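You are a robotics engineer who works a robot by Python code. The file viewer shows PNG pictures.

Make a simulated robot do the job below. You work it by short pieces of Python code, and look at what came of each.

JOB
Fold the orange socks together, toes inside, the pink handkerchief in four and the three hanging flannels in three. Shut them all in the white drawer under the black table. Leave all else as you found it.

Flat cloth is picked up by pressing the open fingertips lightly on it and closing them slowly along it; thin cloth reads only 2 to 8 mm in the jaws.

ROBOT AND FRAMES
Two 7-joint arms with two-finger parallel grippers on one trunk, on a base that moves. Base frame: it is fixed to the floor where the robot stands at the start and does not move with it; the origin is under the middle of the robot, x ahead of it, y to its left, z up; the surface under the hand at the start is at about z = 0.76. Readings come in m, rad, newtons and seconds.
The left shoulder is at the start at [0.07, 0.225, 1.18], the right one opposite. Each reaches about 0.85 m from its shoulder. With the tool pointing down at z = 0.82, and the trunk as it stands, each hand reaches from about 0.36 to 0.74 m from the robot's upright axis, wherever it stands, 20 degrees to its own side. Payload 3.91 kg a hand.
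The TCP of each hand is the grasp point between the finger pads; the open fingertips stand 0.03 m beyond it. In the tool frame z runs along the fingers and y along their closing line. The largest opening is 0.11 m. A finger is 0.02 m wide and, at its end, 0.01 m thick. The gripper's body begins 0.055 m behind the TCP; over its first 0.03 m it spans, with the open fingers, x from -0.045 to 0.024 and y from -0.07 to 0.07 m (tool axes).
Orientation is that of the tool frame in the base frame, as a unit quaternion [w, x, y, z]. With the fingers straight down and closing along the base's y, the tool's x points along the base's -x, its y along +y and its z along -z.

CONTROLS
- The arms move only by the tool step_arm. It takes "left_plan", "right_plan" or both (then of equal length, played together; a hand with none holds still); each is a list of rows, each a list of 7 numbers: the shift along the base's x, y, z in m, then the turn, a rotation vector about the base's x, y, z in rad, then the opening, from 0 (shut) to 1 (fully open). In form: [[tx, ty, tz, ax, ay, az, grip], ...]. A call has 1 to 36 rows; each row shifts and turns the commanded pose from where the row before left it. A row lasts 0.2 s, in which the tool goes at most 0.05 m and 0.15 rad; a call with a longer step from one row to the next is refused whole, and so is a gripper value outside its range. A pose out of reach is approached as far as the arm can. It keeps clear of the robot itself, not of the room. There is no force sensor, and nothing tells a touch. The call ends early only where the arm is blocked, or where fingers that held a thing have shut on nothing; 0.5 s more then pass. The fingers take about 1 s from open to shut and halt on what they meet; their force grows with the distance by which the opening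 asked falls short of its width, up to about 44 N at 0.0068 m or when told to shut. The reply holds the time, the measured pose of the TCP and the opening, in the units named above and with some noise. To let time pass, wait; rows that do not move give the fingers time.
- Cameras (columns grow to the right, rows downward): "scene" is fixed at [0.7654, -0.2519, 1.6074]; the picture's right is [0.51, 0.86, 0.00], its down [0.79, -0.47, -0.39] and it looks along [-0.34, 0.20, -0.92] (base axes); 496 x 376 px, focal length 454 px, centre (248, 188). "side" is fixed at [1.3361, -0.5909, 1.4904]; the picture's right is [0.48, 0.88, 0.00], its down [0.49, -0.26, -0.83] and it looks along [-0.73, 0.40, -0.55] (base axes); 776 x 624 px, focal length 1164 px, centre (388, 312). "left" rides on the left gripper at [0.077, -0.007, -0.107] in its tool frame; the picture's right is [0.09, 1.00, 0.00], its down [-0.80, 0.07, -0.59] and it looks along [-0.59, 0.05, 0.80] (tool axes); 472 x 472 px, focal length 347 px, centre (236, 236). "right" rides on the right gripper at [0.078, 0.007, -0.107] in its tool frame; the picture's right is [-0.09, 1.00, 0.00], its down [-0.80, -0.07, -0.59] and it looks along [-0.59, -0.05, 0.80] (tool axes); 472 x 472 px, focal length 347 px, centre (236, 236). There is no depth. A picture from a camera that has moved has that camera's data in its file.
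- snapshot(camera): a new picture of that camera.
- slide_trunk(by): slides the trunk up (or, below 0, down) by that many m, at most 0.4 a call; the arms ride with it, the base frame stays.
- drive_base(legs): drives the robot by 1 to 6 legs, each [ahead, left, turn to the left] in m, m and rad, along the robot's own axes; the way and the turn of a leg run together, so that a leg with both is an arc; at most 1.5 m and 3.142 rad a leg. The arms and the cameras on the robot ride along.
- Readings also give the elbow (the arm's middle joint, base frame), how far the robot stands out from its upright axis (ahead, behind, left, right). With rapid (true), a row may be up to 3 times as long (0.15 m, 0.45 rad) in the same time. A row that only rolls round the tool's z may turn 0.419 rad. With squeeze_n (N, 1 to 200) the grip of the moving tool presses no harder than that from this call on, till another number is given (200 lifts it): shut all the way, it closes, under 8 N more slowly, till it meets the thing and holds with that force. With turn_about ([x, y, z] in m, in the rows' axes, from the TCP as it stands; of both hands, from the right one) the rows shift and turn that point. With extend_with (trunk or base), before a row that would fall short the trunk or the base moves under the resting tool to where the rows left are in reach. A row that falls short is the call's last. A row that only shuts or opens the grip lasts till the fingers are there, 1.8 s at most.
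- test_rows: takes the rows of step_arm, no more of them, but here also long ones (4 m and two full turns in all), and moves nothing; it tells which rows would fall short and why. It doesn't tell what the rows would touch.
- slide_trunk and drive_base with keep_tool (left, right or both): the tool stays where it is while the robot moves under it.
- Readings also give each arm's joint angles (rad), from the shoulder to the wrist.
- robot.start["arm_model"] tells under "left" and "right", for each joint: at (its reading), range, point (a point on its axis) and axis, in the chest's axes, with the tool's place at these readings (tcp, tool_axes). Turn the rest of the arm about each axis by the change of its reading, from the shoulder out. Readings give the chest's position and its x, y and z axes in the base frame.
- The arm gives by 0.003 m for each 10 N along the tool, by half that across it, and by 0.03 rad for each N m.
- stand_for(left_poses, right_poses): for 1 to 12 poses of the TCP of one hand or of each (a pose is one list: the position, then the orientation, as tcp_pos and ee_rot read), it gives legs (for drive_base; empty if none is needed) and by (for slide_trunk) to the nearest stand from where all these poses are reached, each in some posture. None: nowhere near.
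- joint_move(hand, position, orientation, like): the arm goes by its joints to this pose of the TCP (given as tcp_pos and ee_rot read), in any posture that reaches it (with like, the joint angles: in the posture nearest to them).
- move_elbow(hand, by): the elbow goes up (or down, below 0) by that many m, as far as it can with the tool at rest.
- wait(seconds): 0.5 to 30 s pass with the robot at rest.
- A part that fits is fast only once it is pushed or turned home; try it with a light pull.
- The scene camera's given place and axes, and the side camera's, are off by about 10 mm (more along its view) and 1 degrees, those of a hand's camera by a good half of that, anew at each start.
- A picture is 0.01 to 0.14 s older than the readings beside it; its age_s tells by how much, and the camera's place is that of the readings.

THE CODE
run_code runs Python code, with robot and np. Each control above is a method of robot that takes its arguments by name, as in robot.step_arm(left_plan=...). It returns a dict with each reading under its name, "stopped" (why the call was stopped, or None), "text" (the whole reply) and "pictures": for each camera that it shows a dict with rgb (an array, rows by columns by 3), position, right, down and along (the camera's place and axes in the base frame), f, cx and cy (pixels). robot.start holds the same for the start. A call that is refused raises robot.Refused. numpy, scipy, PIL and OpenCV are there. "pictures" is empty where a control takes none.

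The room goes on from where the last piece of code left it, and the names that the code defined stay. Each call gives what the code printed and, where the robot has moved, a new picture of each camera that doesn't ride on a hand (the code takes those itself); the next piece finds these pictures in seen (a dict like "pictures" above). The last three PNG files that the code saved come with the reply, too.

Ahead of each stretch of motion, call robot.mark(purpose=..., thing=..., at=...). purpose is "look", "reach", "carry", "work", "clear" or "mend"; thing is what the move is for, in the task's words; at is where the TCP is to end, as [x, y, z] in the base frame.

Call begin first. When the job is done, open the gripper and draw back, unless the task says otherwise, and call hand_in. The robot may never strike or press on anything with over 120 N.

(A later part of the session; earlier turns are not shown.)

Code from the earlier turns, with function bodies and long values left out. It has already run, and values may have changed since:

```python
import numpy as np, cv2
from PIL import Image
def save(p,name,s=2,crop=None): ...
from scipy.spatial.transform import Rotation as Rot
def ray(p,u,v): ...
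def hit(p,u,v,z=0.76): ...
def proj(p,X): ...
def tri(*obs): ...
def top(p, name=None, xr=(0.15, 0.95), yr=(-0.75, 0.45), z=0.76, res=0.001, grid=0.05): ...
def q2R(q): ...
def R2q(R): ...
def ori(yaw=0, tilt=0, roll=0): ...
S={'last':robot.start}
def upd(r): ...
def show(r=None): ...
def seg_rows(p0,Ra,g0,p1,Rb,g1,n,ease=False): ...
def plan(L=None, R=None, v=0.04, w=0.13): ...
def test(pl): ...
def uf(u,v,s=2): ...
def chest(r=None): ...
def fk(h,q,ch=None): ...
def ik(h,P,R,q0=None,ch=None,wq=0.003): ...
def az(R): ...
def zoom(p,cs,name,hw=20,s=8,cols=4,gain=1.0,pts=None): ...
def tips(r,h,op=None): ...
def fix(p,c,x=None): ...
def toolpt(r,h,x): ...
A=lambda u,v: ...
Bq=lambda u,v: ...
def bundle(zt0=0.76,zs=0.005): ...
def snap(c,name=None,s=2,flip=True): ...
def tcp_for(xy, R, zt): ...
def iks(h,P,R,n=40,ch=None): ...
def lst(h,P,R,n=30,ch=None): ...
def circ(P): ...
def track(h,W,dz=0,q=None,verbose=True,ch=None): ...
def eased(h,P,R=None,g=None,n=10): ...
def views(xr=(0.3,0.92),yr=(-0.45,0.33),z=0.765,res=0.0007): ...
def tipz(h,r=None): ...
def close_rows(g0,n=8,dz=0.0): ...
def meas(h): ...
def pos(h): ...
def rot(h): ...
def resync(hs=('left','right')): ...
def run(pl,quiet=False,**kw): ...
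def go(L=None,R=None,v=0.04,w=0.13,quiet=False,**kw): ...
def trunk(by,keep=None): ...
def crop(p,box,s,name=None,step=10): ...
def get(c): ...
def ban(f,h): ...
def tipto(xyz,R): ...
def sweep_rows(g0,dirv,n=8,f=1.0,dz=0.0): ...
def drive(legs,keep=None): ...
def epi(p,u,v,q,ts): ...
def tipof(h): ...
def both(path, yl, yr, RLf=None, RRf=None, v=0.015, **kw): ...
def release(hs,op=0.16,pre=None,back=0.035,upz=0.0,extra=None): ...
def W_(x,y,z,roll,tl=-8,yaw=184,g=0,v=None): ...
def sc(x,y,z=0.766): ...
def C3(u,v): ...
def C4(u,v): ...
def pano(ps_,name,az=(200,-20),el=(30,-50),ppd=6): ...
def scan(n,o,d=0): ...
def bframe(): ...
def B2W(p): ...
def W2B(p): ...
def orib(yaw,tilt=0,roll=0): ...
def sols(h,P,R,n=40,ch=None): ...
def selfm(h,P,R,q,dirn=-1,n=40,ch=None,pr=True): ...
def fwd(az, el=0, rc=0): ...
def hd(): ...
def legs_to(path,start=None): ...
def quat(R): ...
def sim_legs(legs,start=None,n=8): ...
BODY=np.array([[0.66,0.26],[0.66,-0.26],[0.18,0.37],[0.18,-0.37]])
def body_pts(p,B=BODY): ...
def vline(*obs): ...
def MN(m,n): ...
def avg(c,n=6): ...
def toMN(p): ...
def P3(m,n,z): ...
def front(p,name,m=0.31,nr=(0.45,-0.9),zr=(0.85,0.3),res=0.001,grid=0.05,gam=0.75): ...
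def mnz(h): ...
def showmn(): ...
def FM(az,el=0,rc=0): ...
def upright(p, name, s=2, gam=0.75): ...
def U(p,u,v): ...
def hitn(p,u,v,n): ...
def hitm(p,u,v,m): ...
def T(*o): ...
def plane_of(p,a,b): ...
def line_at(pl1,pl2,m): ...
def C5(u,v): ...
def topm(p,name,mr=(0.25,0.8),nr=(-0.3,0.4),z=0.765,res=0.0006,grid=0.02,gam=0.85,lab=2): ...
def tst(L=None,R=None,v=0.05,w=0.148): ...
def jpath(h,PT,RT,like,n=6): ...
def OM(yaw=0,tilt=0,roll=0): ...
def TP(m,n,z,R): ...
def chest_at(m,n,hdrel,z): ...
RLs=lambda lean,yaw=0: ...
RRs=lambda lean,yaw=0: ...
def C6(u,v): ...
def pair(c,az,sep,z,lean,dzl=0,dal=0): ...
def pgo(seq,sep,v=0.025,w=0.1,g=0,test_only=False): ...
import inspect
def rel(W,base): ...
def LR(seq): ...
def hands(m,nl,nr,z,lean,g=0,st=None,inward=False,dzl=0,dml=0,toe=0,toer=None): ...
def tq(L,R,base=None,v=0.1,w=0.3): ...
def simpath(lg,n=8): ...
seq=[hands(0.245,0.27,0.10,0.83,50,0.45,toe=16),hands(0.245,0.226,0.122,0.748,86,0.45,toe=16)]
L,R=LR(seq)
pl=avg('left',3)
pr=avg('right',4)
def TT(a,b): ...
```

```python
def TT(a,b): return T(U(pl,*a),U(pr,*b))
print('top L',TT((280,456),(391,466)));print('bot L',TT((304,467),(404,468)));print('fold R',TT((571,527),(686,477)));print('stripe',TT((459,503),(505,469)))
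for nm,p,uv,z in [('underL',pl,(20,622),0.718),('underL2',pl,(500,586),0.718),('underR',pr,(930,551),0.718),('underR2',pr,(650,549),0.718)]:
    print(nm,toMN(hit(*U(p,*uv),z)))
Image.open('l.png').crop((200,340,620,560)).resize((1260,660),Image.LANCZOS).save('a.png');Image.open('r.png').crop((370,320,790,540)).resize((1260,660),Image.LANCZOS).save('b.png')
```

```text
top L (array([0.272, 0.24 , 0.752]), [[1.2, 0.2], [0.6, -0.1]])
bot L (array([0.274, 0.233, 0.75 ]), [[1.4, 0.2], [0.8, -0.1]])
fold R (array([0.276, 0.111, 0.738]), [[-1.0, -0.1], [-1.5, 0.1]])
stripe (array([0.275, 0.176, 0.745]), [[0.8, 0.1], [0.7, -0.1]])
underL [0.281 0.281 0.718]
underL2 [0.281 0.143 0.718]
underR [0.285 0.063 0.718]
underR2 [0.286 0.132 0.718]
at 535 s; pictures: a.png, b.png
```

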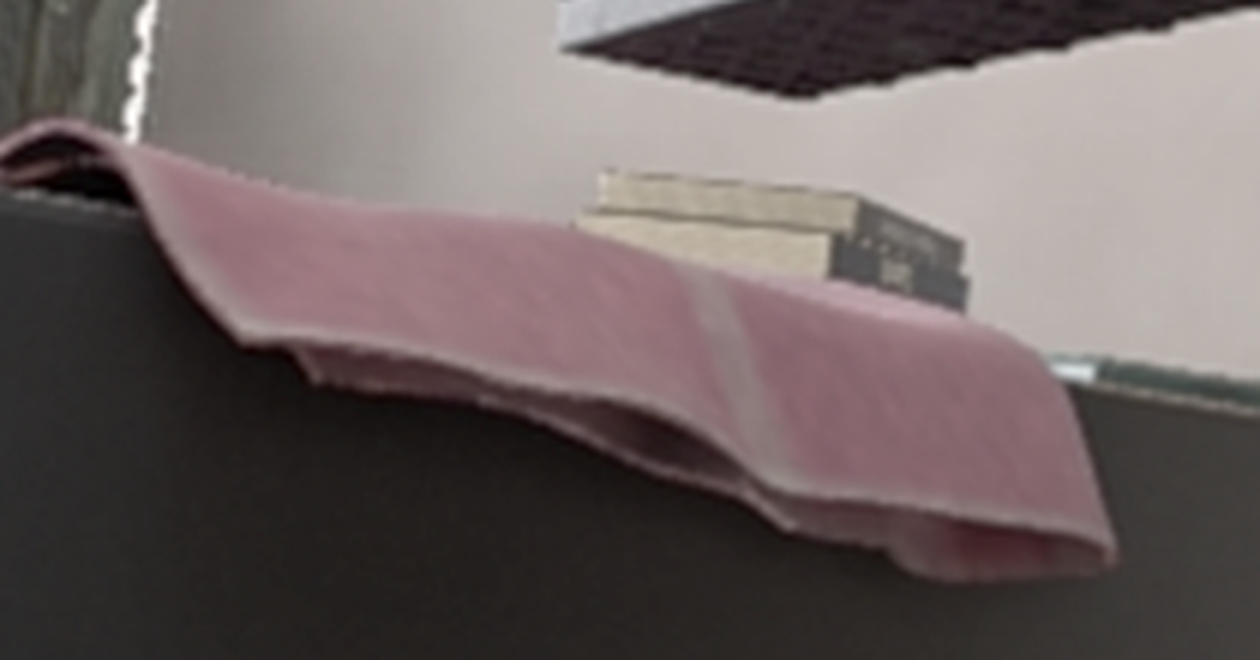

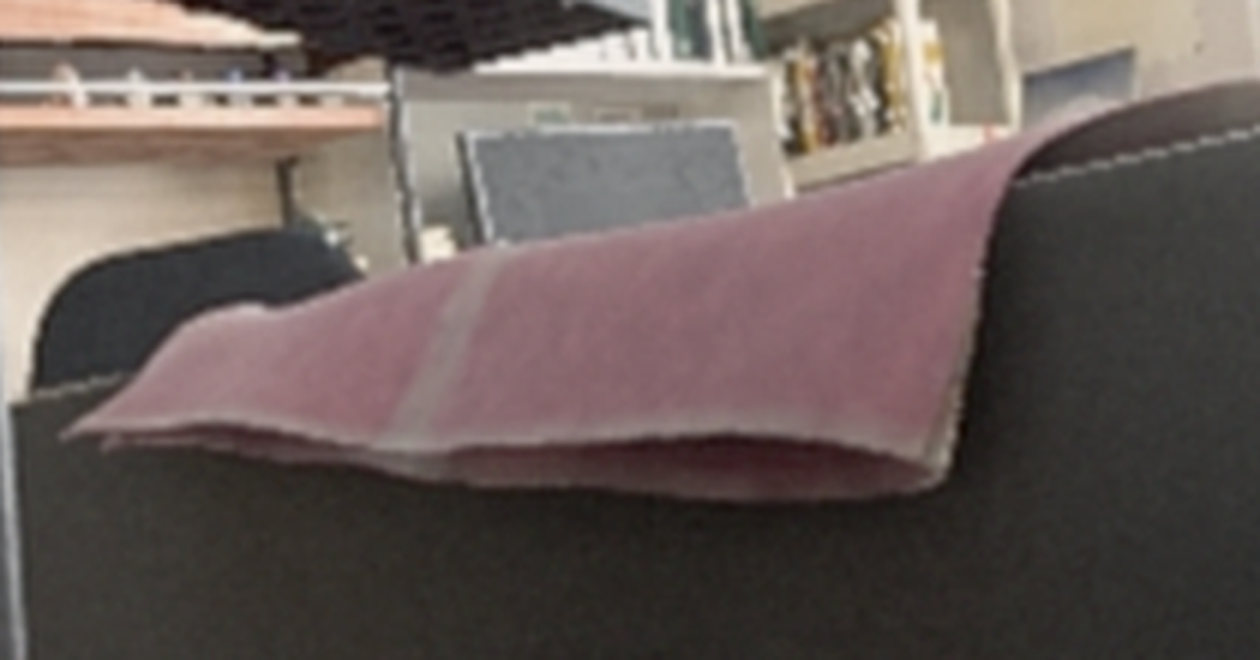

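```python
nl,nr=0.222,0.122
H=lambda m,z,g,st,dzl=0,dml=0,lean=90: hands(m,nl,nr,z,lean,g,st,dzl=dzl,dml=dml,toe=20,toer=11)
seq=[H(0.275,0.750,0.45,0.015,0.004),H(0.2835,0.750,0.45,0.005,0.004,-0.002),H(0.2835,0.7565,0.36,0.004,0.005,-0.002),H(0.280,0.762,0.30,0.004,0.004,0.001)]
L,R=LR(seq);print(tq(L,R,v=0.02,w=0.06))
robot.mark(purpose='reach',thing='pink handkerchief',at=[float(x) for x in L[-1][0]])
go(L=L,R=R,v=0.02,w=0.06)
pl=avg('left',2);pr=avg('right',3);upright(pl,'l.png');upright(pr,'r.png')
```

```text
OK(9)
left lag mm [-0.1  0.8 -0.4] tipz 0.739
right lag mm [0.3 1.  0.1] tipz 0.7353
left [0.2876 0.1881 0.7656] yaw/tilt/roll [-119.7   -0.    90. ] open 0.0331 J [ 0.54  0.58 -1.87  1.61  1.26 -0.21 -0.85] elb [0.084, 0.549, 0.934]
right [0.2666 0.0743 0.7621] yaw/tilt/roll [ 91.3  -0.2 -89.7] open 0.0331 J [ 0.26  0.53 -1.54  1.6   1.27 -0.15 -1.03] elb [-0.081, -0.169, 0.901]
base [-0.1629, 0.2049, -0.151] chest z 1.1609 t 537.2 stopped None
at 537 s; pictures: scene, side, l.png, r.png
```

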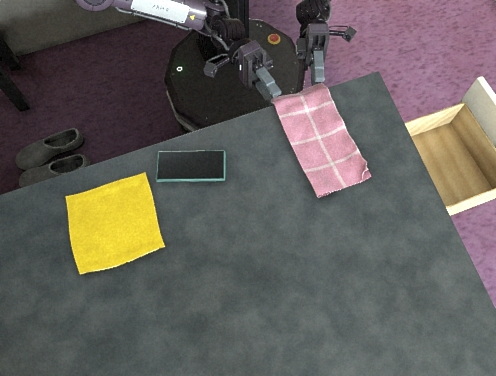

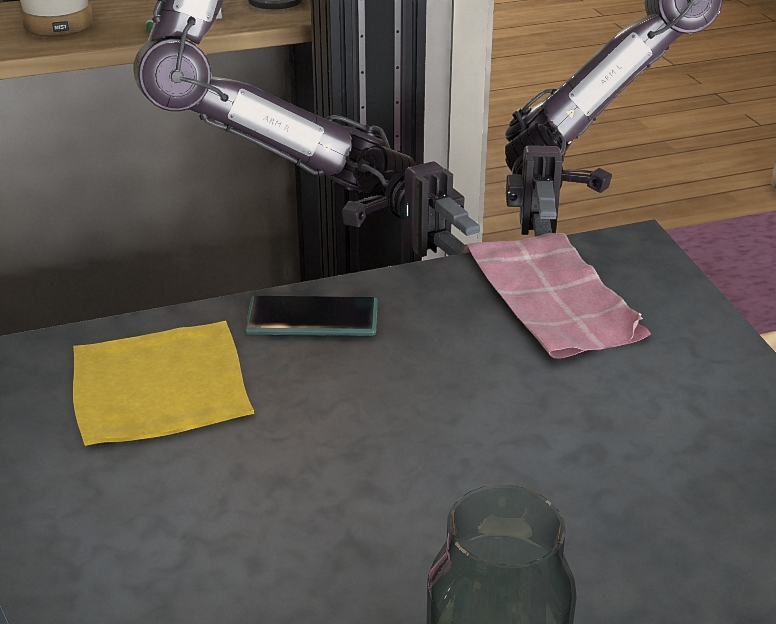

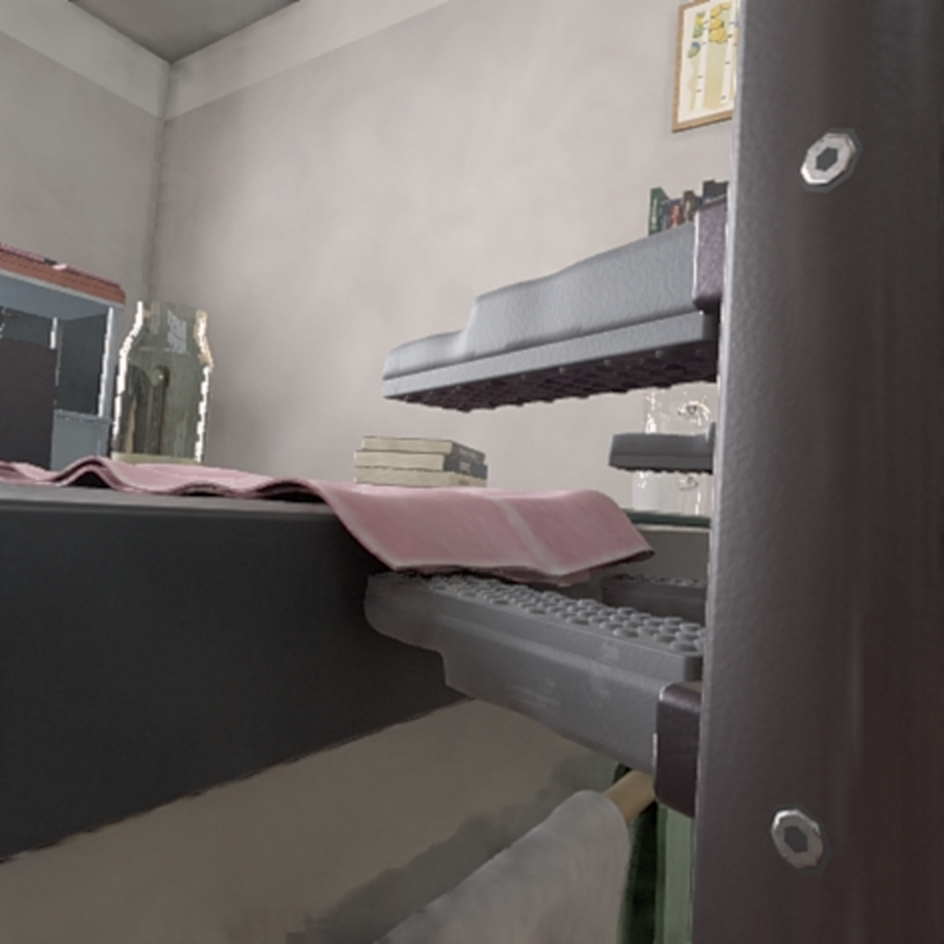

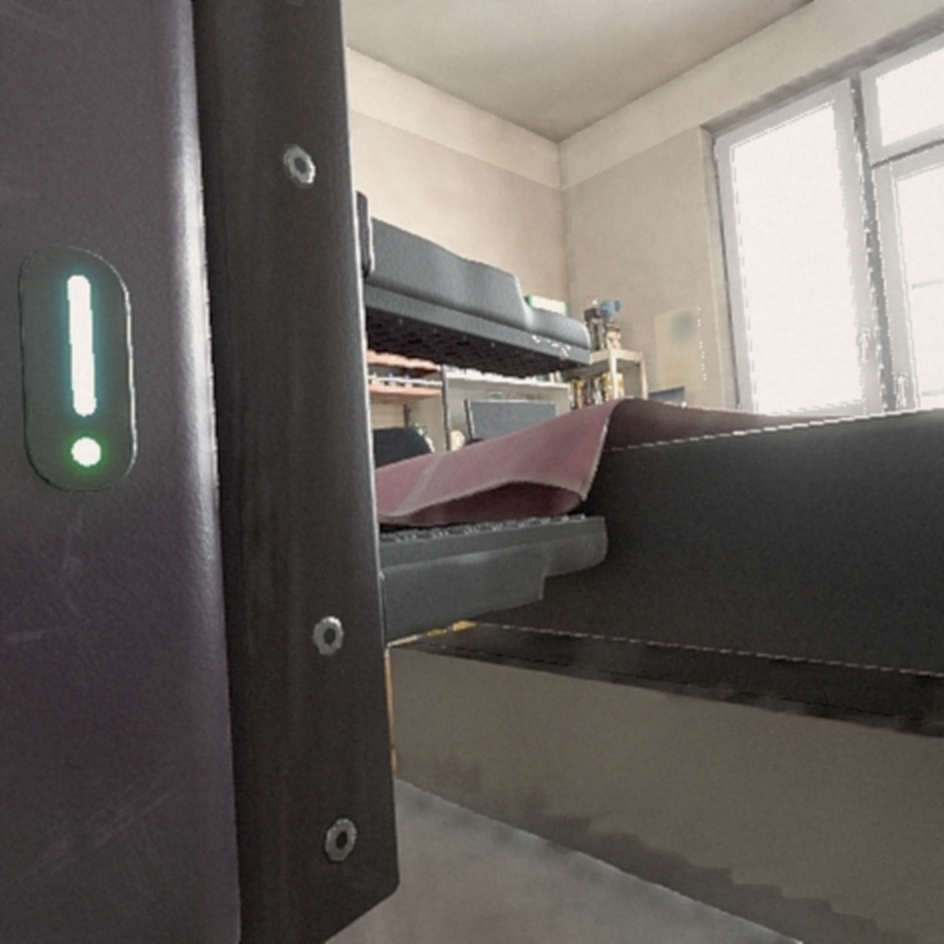

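```python
seq=[H(0.275,0.7665,0.26,0.004,0.003,0.004),H(0.272,0.7715,0.22,0.004,0.002,0.006),H(0.283,0.7725,0.22,0.004,0.001,-0.001)]
L,R=LR(seq)
robot.mark(purpose='reach',thing='pink handkerchief',at=[float(x) for x in L[-1][0]])
go(L=L,R=R,v=0.02,w=0.06)
pl=avg('left',2);pr=avg('right',3);upright(pl,'l.png');upright(pr,'r.png')
```

```text
left lag mm [-0.1  0.9 -0.1] tipz 0.7504
right lag mm [ 0.2  0.9 -0.5] tipz 0.7492
left [0.2886 0.1881 0.7734] yaw/tilt/roll [-119.6    0.2   89.9] open 0.0258 J [ 0.52  0.6  -1.83  1.64  1.24 -0.2  -0.88] elb [0.081, 0.554, 0.935]
right [0.2695 0.0737 0.772 ] yaw/tilt/roll [ 91.4  -0.  -90.2] open 0.0258 J [ 0.24  0.54 -1.5   1.64  1.24 -0.13 -1.06] elb [-0.085, -0.171, 0.902]
base [-0.1629, 0.2049, -0.151] chest z 1.1609 t 539.1 stopped None
at 539 s; pictures: scene, side, l.png, r.png
```

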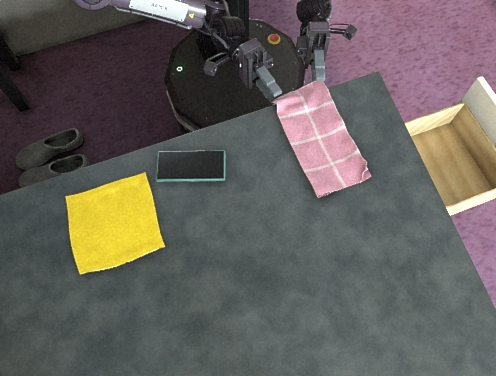

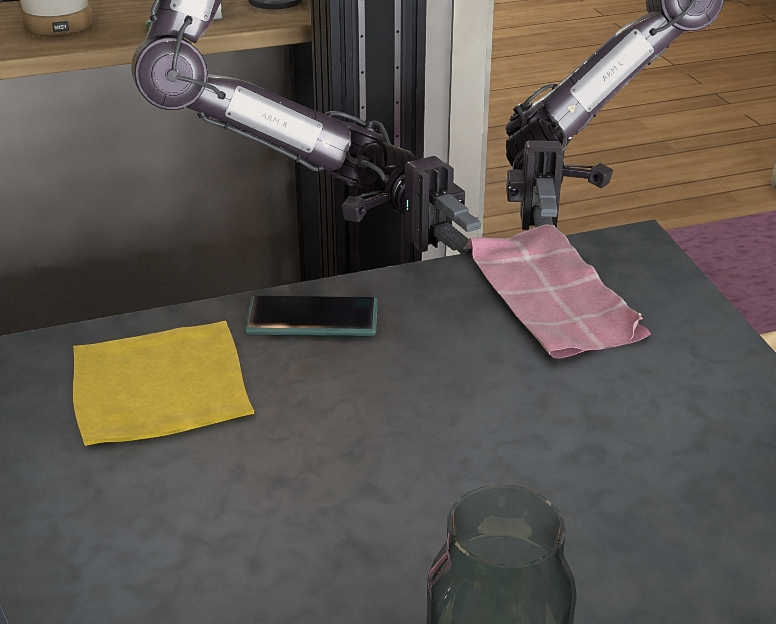

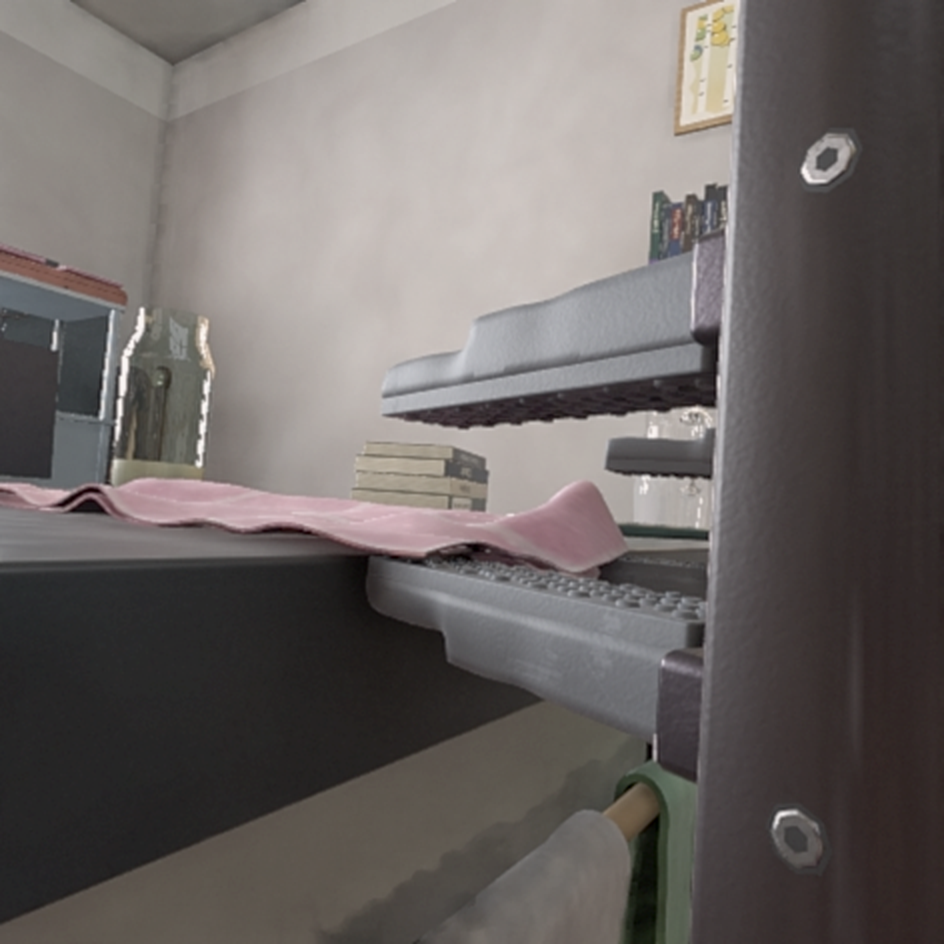

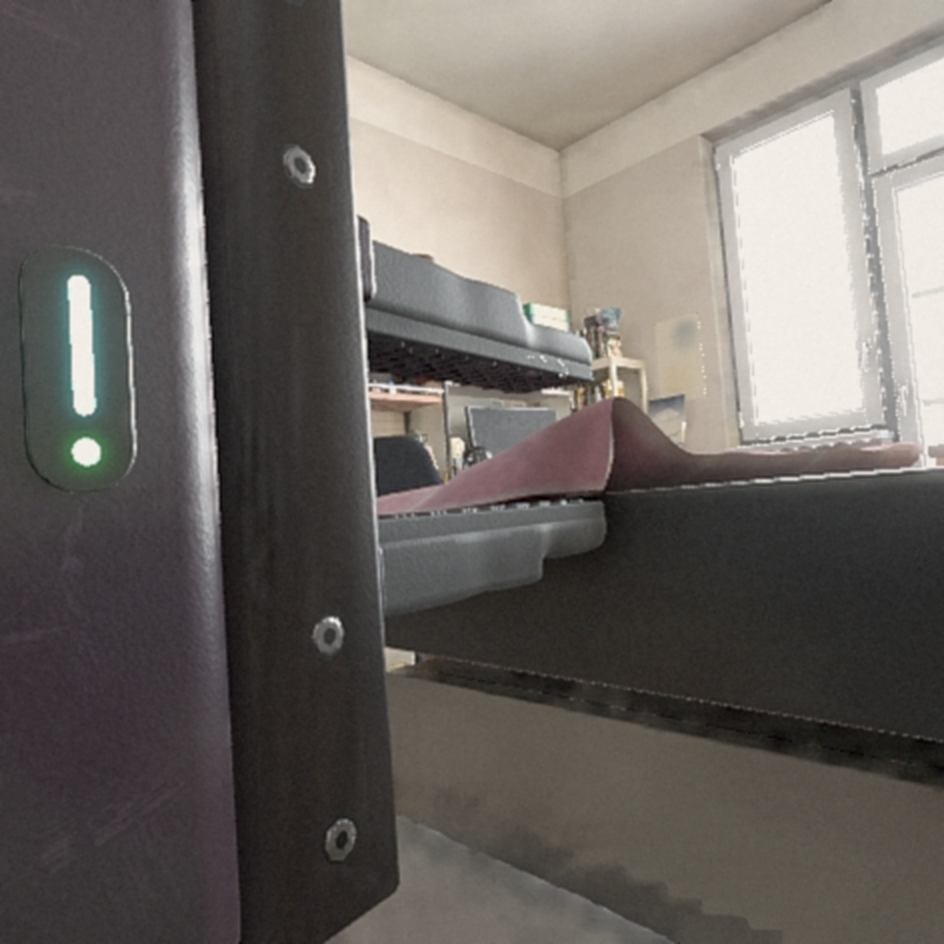

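```python
def RE(mE,zE,beta,g,toe=11,n=0.122,st=0.005):
    R_=OM(90,0,-(90+beta))*Rot.from_euler('y',-toe,degrees=True);b=np.radians(beta);h=g*0.11/2
    return (TP(mE-h*np.sin(b),n,zE+h*np.cos(b),R_),R_,g,st)
seqR=[RE(0.2835,0.772,8,0.3),RE(0.288,0.782,26,0.3),RE(0.295,0.793,38,0.3)]
Lh=[(pos('left'),rot('left'),0)]*3
c=S['last']['robot x, y, heading'];bm=toMN([c[0],c[1],0]);b0=(bm[0],bm[1],np.degrees(c[2])+9.5)
for z in (1.16,1.1,1.05,1.0,0.95):
    pre=[(pos('left'),rot('left'),0)],[(pos('right'),rot('right'),0.3)]
    print(z,tq(pre[0]+Lh,pre[1]+seqR,base=b0+(z,),v=0.03,w=0.1))
```

```text
1.16 OK(11)
1.1 OK(13)
1.05 OK(14)
1.0 OK(16)
0.95 OK(18)
at 539 s; pictures: scene, side
```

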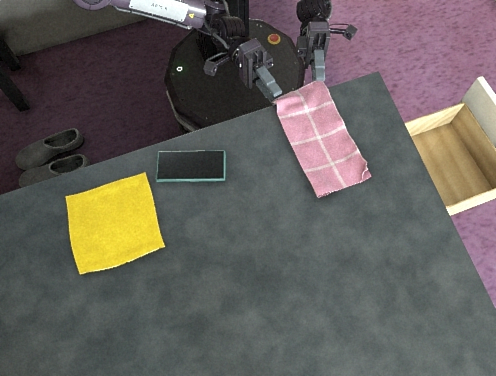

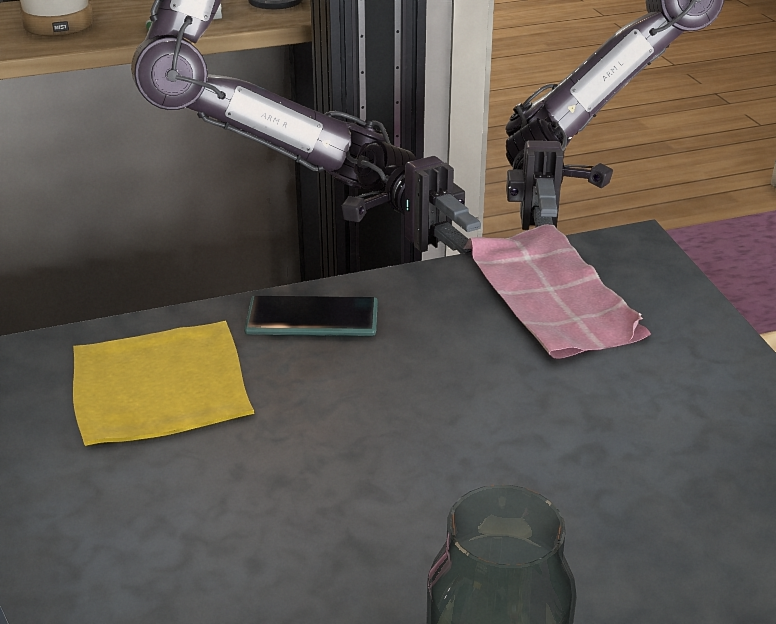

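```python
pL0=pos('left').copy();RL0=rot('left')
Lh=[(pL0+[0,0,-0.004],RL0,0.12,0.004),(pL0+[0,0,-0.008],RL0,0.0,0.002),(pL0+[0,0,-0.008],RL0,0.0)]
robot.mark(purpose='reach',thing='pink handkerchief',at=[float(x) for x in seqR[-1][0]])
go(L=Lh,R=seqR,v=0.02,w=0.07)
pl=avg('left',2);pr=avg('right',3);upright(pl,'l.png');upright(pr,'r.png')
```

```text
left lag mm [-0.3  1.7 -0.3] tipz 0.7541
right lag mm [ 0.2  1.4 -0.7] tipz 0.7832
left [0.2884 0.1889 0.7652] yaw/tilt/roll [-119.5    0.3   90.2] open 0.0023 J [ 0.51  0.59 -1.83  1.61  1.24 -0.19 -0.86] elb [0.079, 0.55, 0.931]
right [0.2774 0.0729 0.7872] yaw/tilt/roll [  89.3   -6.7 -127.5] open 0.0331 J [ 0.08  0.1  -0.99  0.95  1.37  0.89 -0.83] elb [-0.097, -0.043, 0.862]
base [-0.1629, 0.2049, -0.151] chest z 1.1606 t 541.8 stopped None
at 542 s; pictures: scene, side, l.png, r.png
```

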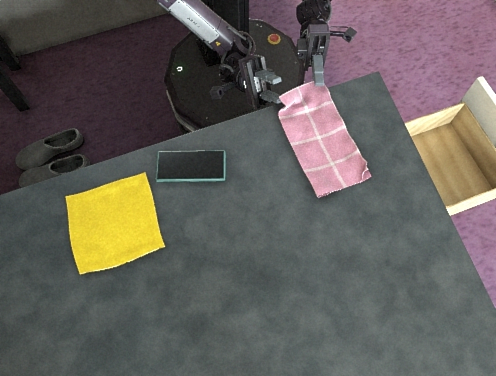

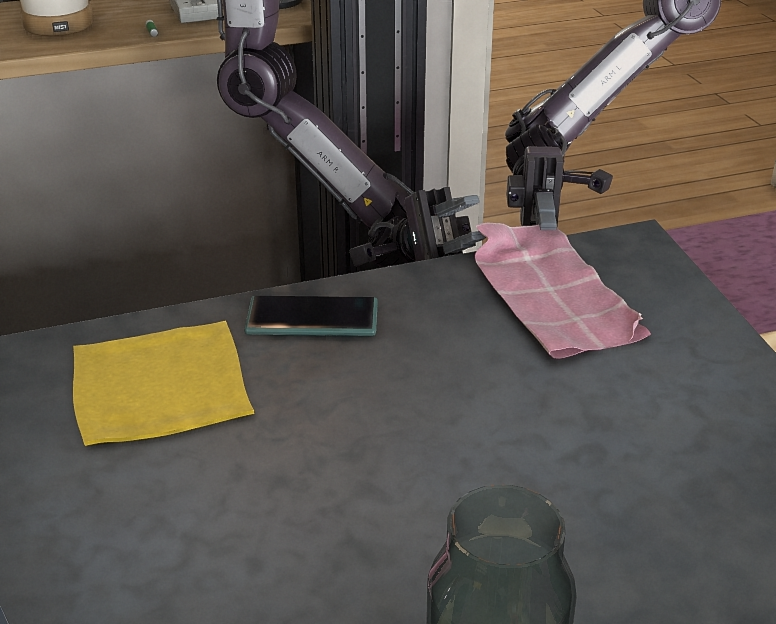

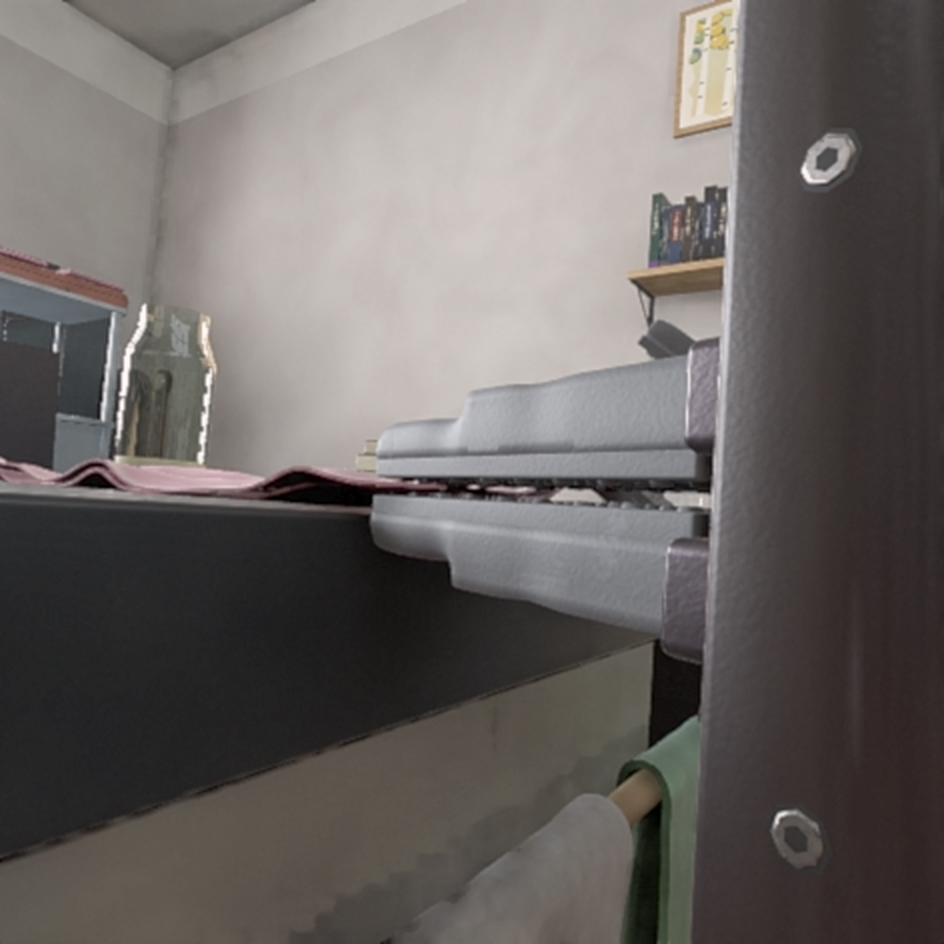

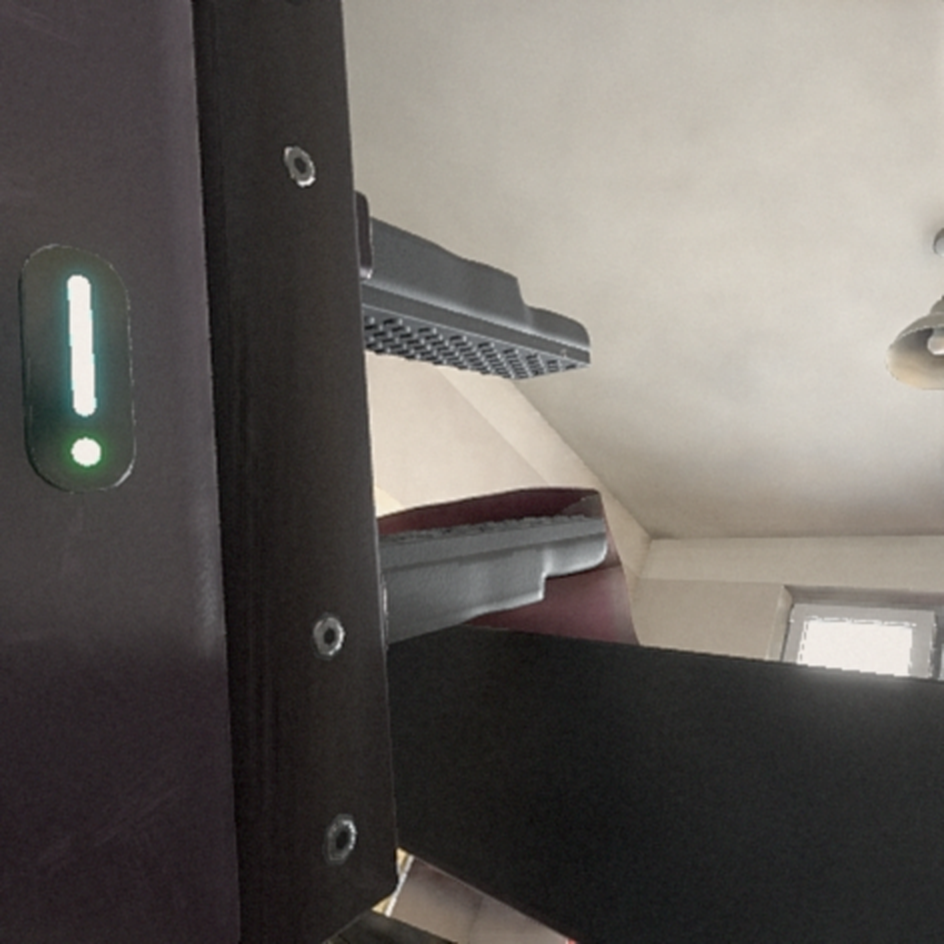

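```python
pd=avg('side',6);ps=avg('scene',6);pr=avg('right',6);upright(pr,'r.png',gam=0.6)
crop(pd,(455,190,565,275),8,'a.png',10)
crop(ps,(255,65,335,125),11,'b.png',5)
Image.open('r.png').crop((370,430,690,670)).resize((1280,960),Image.LANCZOS).save('c.png')
```

```text
at 542 s; pictures: a.png, b.png, c.png
```

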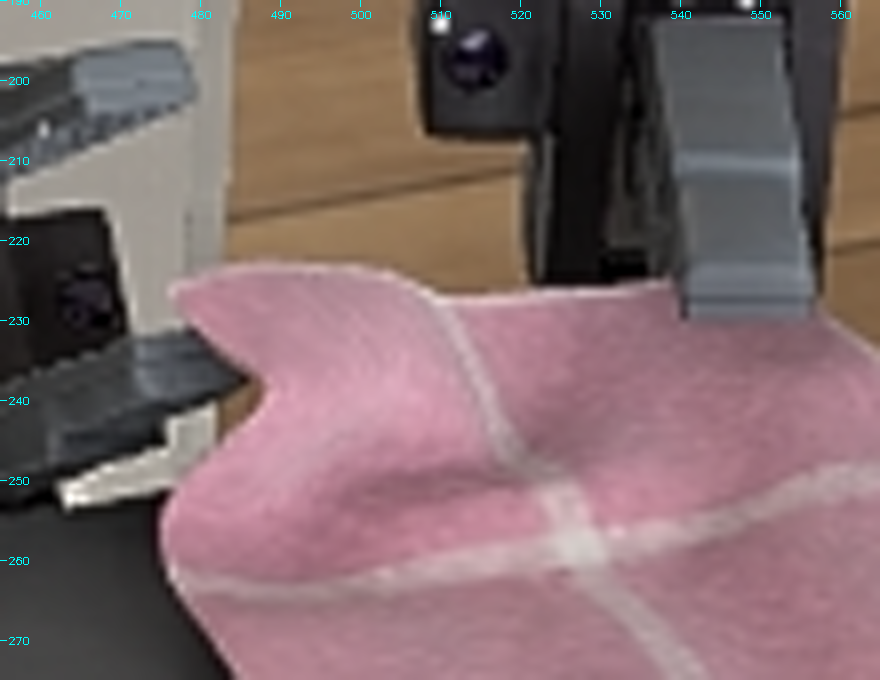

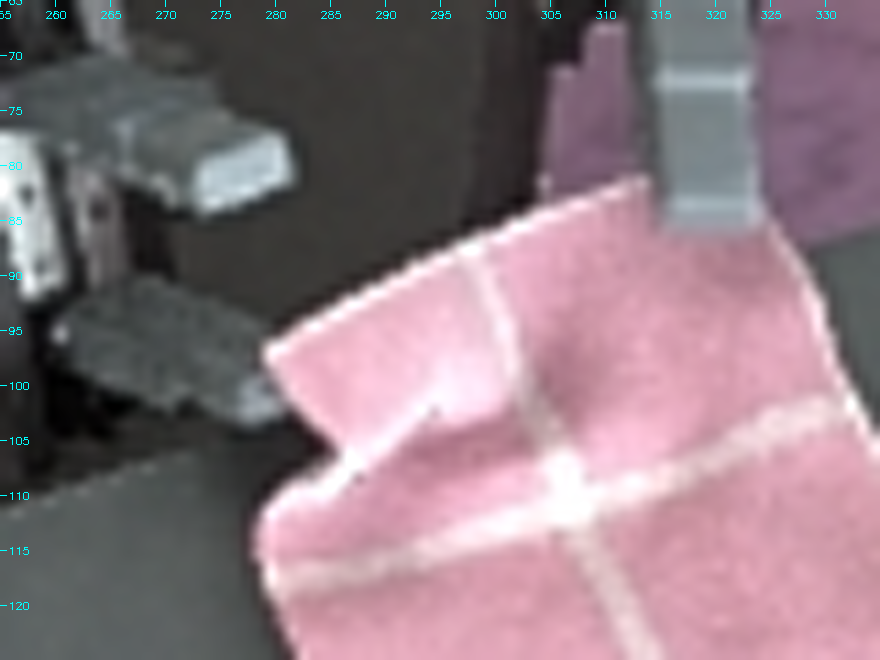

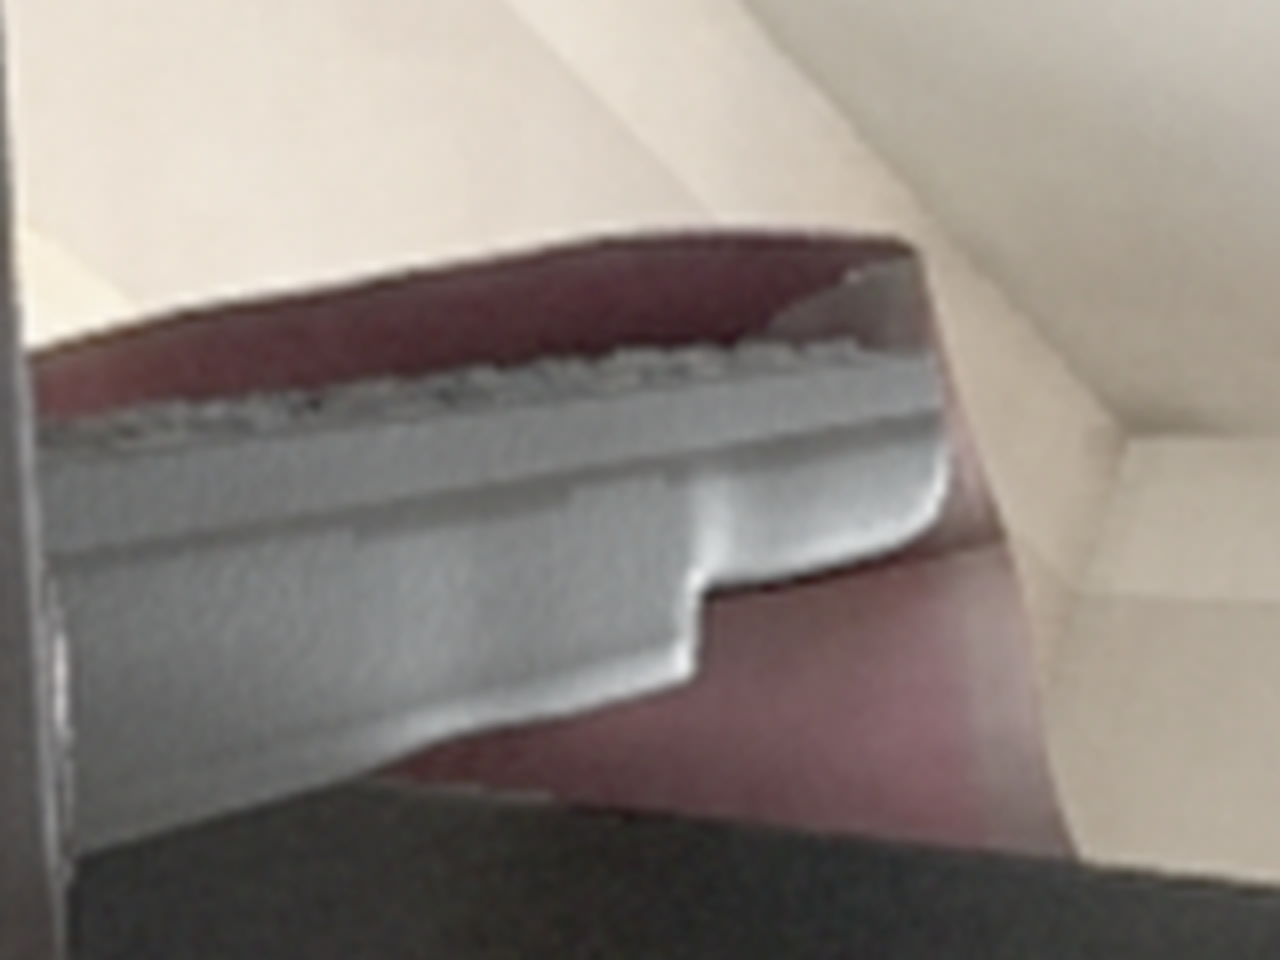

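```python
print('corner',T((pd,476,226.5),(ps,279,97),U(pr,600,492)))
print('kink',T((pd,488,240),(ps,286,107),U(pr,621,566)))
print('base',T((pd,475,255),(ps,278.3,112)))
print('stripe hem',T((pd,508,226.5),(ps,297.5,87.7)))
print('hem mid',T((pd,490,222.7),(ps,286,93)))
Rr=rot('right');p=pos('right');
for sx in (-0.01,0.01):
    for sy in (-0.0165,0.0165): print(sx,sy,toMN(p+Rr.apply([sx,sy,0.03])))
```

```text
corner (array([0.298, 0.118, 0.801]), [[-0.2, -1.4], [-0.1, 0.6], [1.5, 1.4]])
kink (array([0.322, 0.124, 0.795]), [[0.2, -1.7], [-0.3, 0.2], [3.2, 0.4]])
base (array([0.312, 0.112, 0.768]), [[0.1, -0.0], [-0.0, 0.0]])
stripe hem (array([0.272, 0.173, 0.775]), [[0.7, -0.1], [-0.4, 0.0]])
hem mid (array([0.29 , 0.139, 0.796]), [[-0.7, 0.0], [0.4, -0.0]])
-0.01 -0.0165 [0.273 0.132 0.818]
-0.01 0.0165 [0.293 0.132 0.792]
0.01 -0.0165 [0.276 0.112 0.82 ]
0.01 0.0165 [0.297 0.112 0.794]
at 542 s; pictures: none, as the robot has not moved
```

```python
seqR=[RE(0.299,0.792,15,0.26,n=0.125),RE(0.313,0.790,0,0.24,n=0.126)]
robot.mark(purpose='reach',thing='pink handkerchief',at=[float(x) for x in seqR[-1][0]])
go(R=seqR,v=0.02,w=0.09)
pd=avg('side',3);ps=avg('scene',3);pr=avg('right',4);upright(pr,'r.png',gam=0.6)
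crop(pd,(455,190,565,275),8,'a.png',10)
crop(ps,(255,65,335,125),11,'b.png',5)
```

```text
right lag mm [ 0.2  0.9 -0.1] tipz 0.7796
left [0.2885 0.1877 0.7648] yaw/tilt/roll [-119.5    0.3   90.2] open 0.0023 J [ 0.51  0.58 -1.83  1.6   1.24 -0.19 -0.86] elb [0.079, 0.549, 0.931]
right [0.2997 0.0727 0.8031] yaw/tilt/roll [ 91.3   0.1 -90. ] open 0.027 J [-0.01  0.46 -1.05  1.75  0.9  -0.03 -1.25] elb [-0.14, -0.145, 0.885]
base [-0.1629, 0.2049, -0.151] chest z 1.1612 t 544.1 stopped None
at 544 s; pictures: scene, side, r.png, a.png, b.png
```

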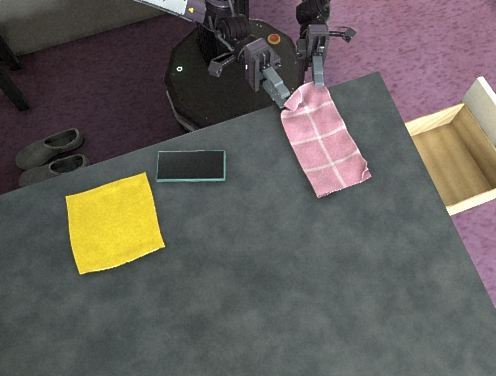

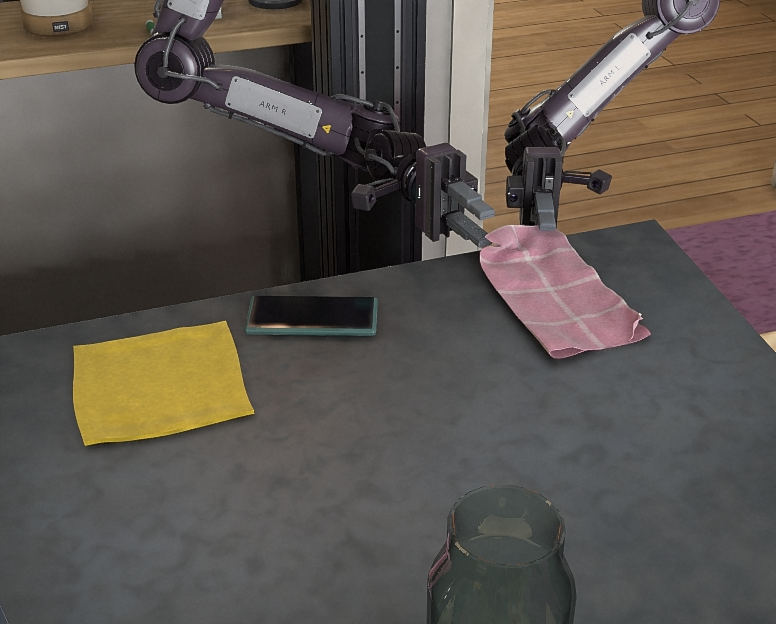

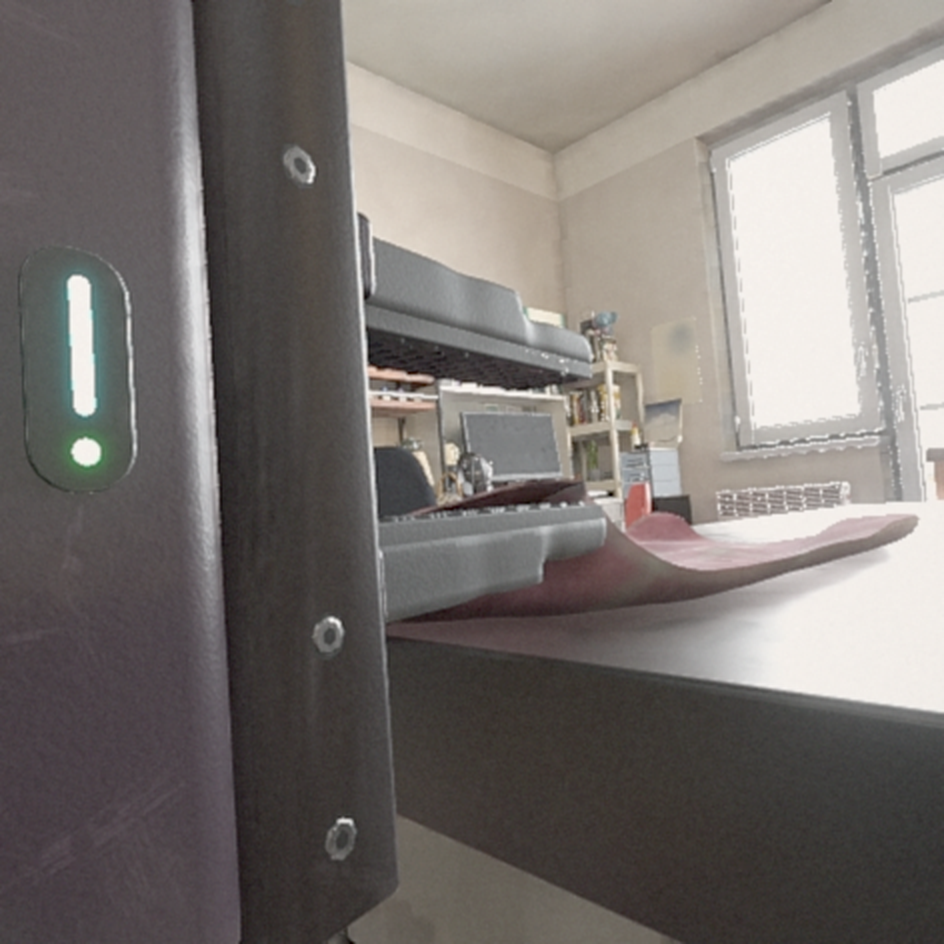

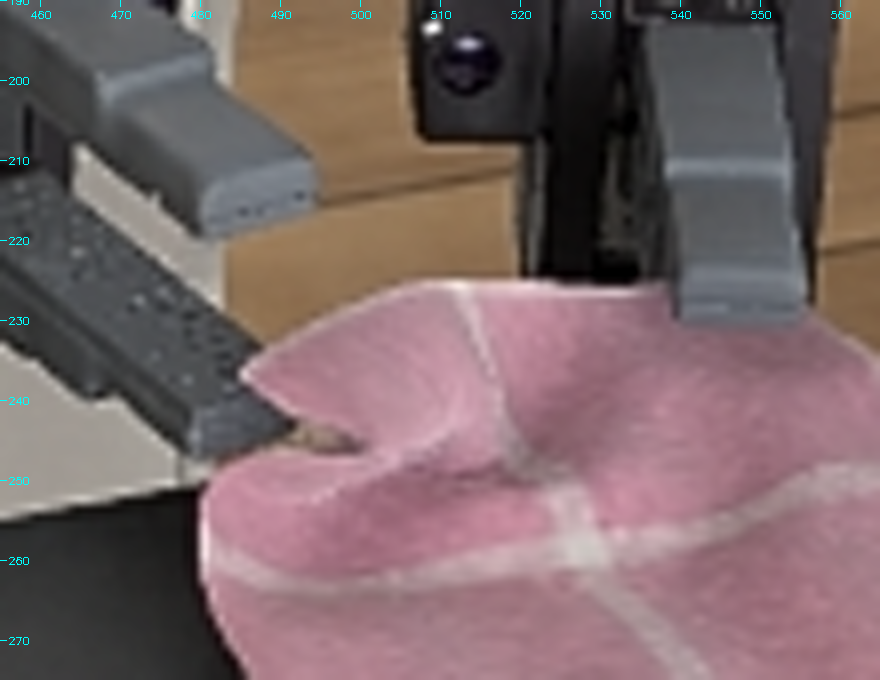

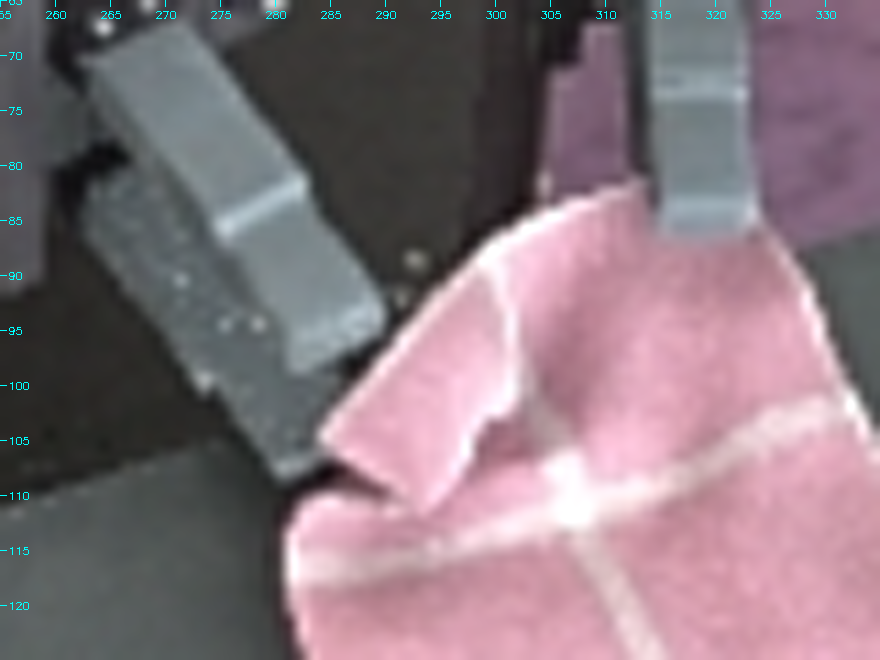

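```python
print('corner',T((pd,485,236.8),(ps,284,104.5),U(pr,584,484)))
print('kink',T((pd,502,246),(ps,293.5,111.5)))
print('base',T((pd,480.5,250),(ps,282,111)))
print('stripe hem',T((pd,512,225.3),(ps,299.5,88)))
Rr=rot('right');p=pos('right');
for sx in (-0.01,0.01):
    for sy in (-0.0135,0.0135): q=p+Rr.apply([sx,sy,0.03]);print(sx,sy,toMN(q),proj(pd,q).round(1),proj(ps,q).round(1))
Image.open('r.png').crop((370,430,730,670)).resize((1260,840),Image.LANCZOS).save('c.png')
```

```text
corner (array([0.316, 0.122, 0.795]), [[-0.2, -0.6], [-0.1, 0.7], [-0.3, 2.3]])
kink (array([0.334, 0.137, 0.789]), [[0.2, -0.0], [-0.1, 0.0]])
base (array([0.318, 0.118, 0.778]), [[0.6, -0.0], [-0.3, 0.0]])
stripe hem (array([0.277, 0.176, 0.779]), [[0.5, -0.0], [-0.3, 0.0]])
-0.01 -0.0135 [0.311 0.136 0.817] [494.6 216.5] [289.6  95.7]
-0.01 0.0135 [0.311 0.136 0.79 ] [493.4 236.2] [288.6 102.9]
0.01 -0.0135 [0.315 0.116 0.817] [480.4 220.6] [281.6  99.9]
0.01 0.0135 [0.315 0.116 0.79 ] [479.4 240.3] [280.8 107. ]
at 544 s; pictures: c.png
```

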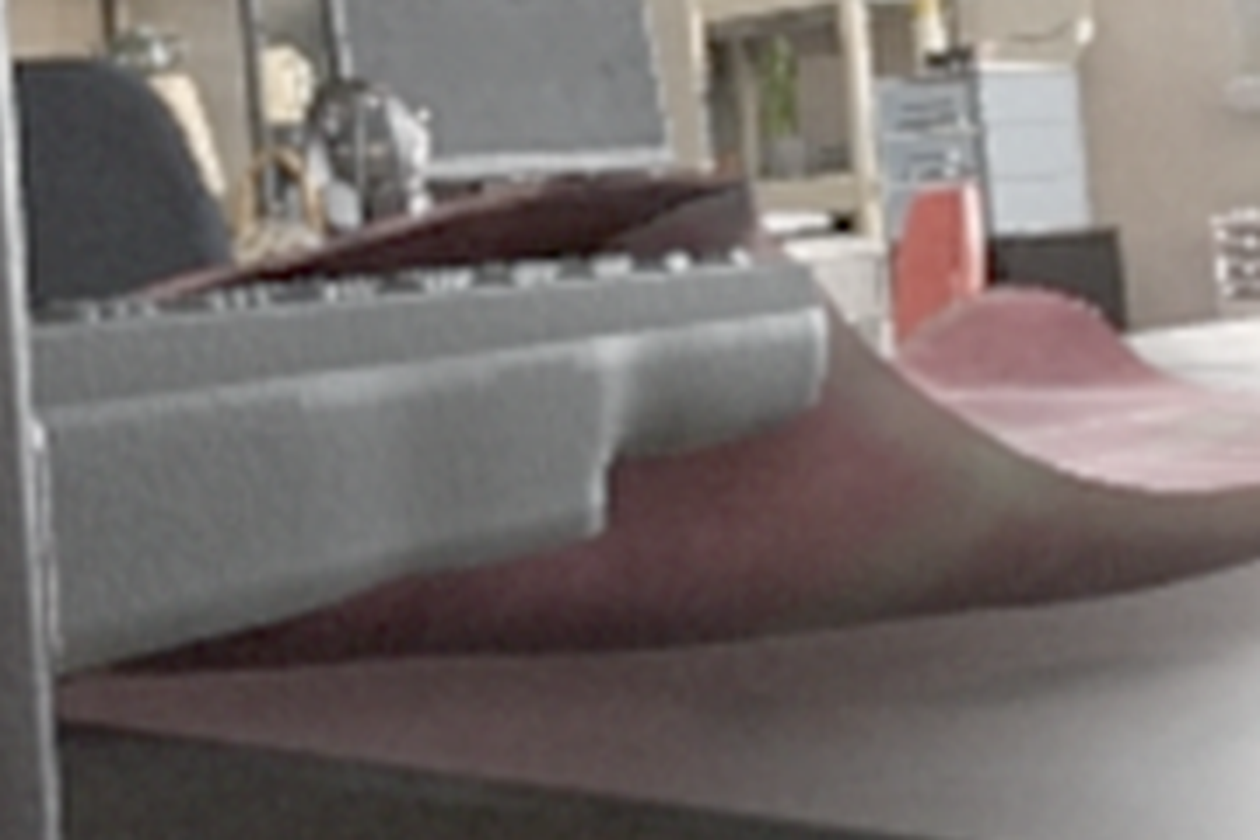

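```python
seqR=[RE(0.303,0.788,0,0.26,n=0.126),RE(0.292,0.780,0,0.3,n=0.126)]
robot.mark(purpose='mend',thing='pink handkerchief',at=[float(x) for x in seqR[-1][0]])
go(R=seqR,v=0.02,w=0.09,quiet=True)
pd=avg('side',3);ps=avg('scene',3);pr=avg('right',4);upright(pr,'r.png',gam=0.6)
crop(pd,(455,190,565,275),8,'a.png',10)
crop(ps,(255,65,335,125),11,'b.png',5)
Image.open('r.png').crop((370,340,790,660)).resize((1260,960),Image.LANCZOS).save('c.png')
```

```text
at 546 s; pictures: scene, side, a.png, b.png, c.png
```

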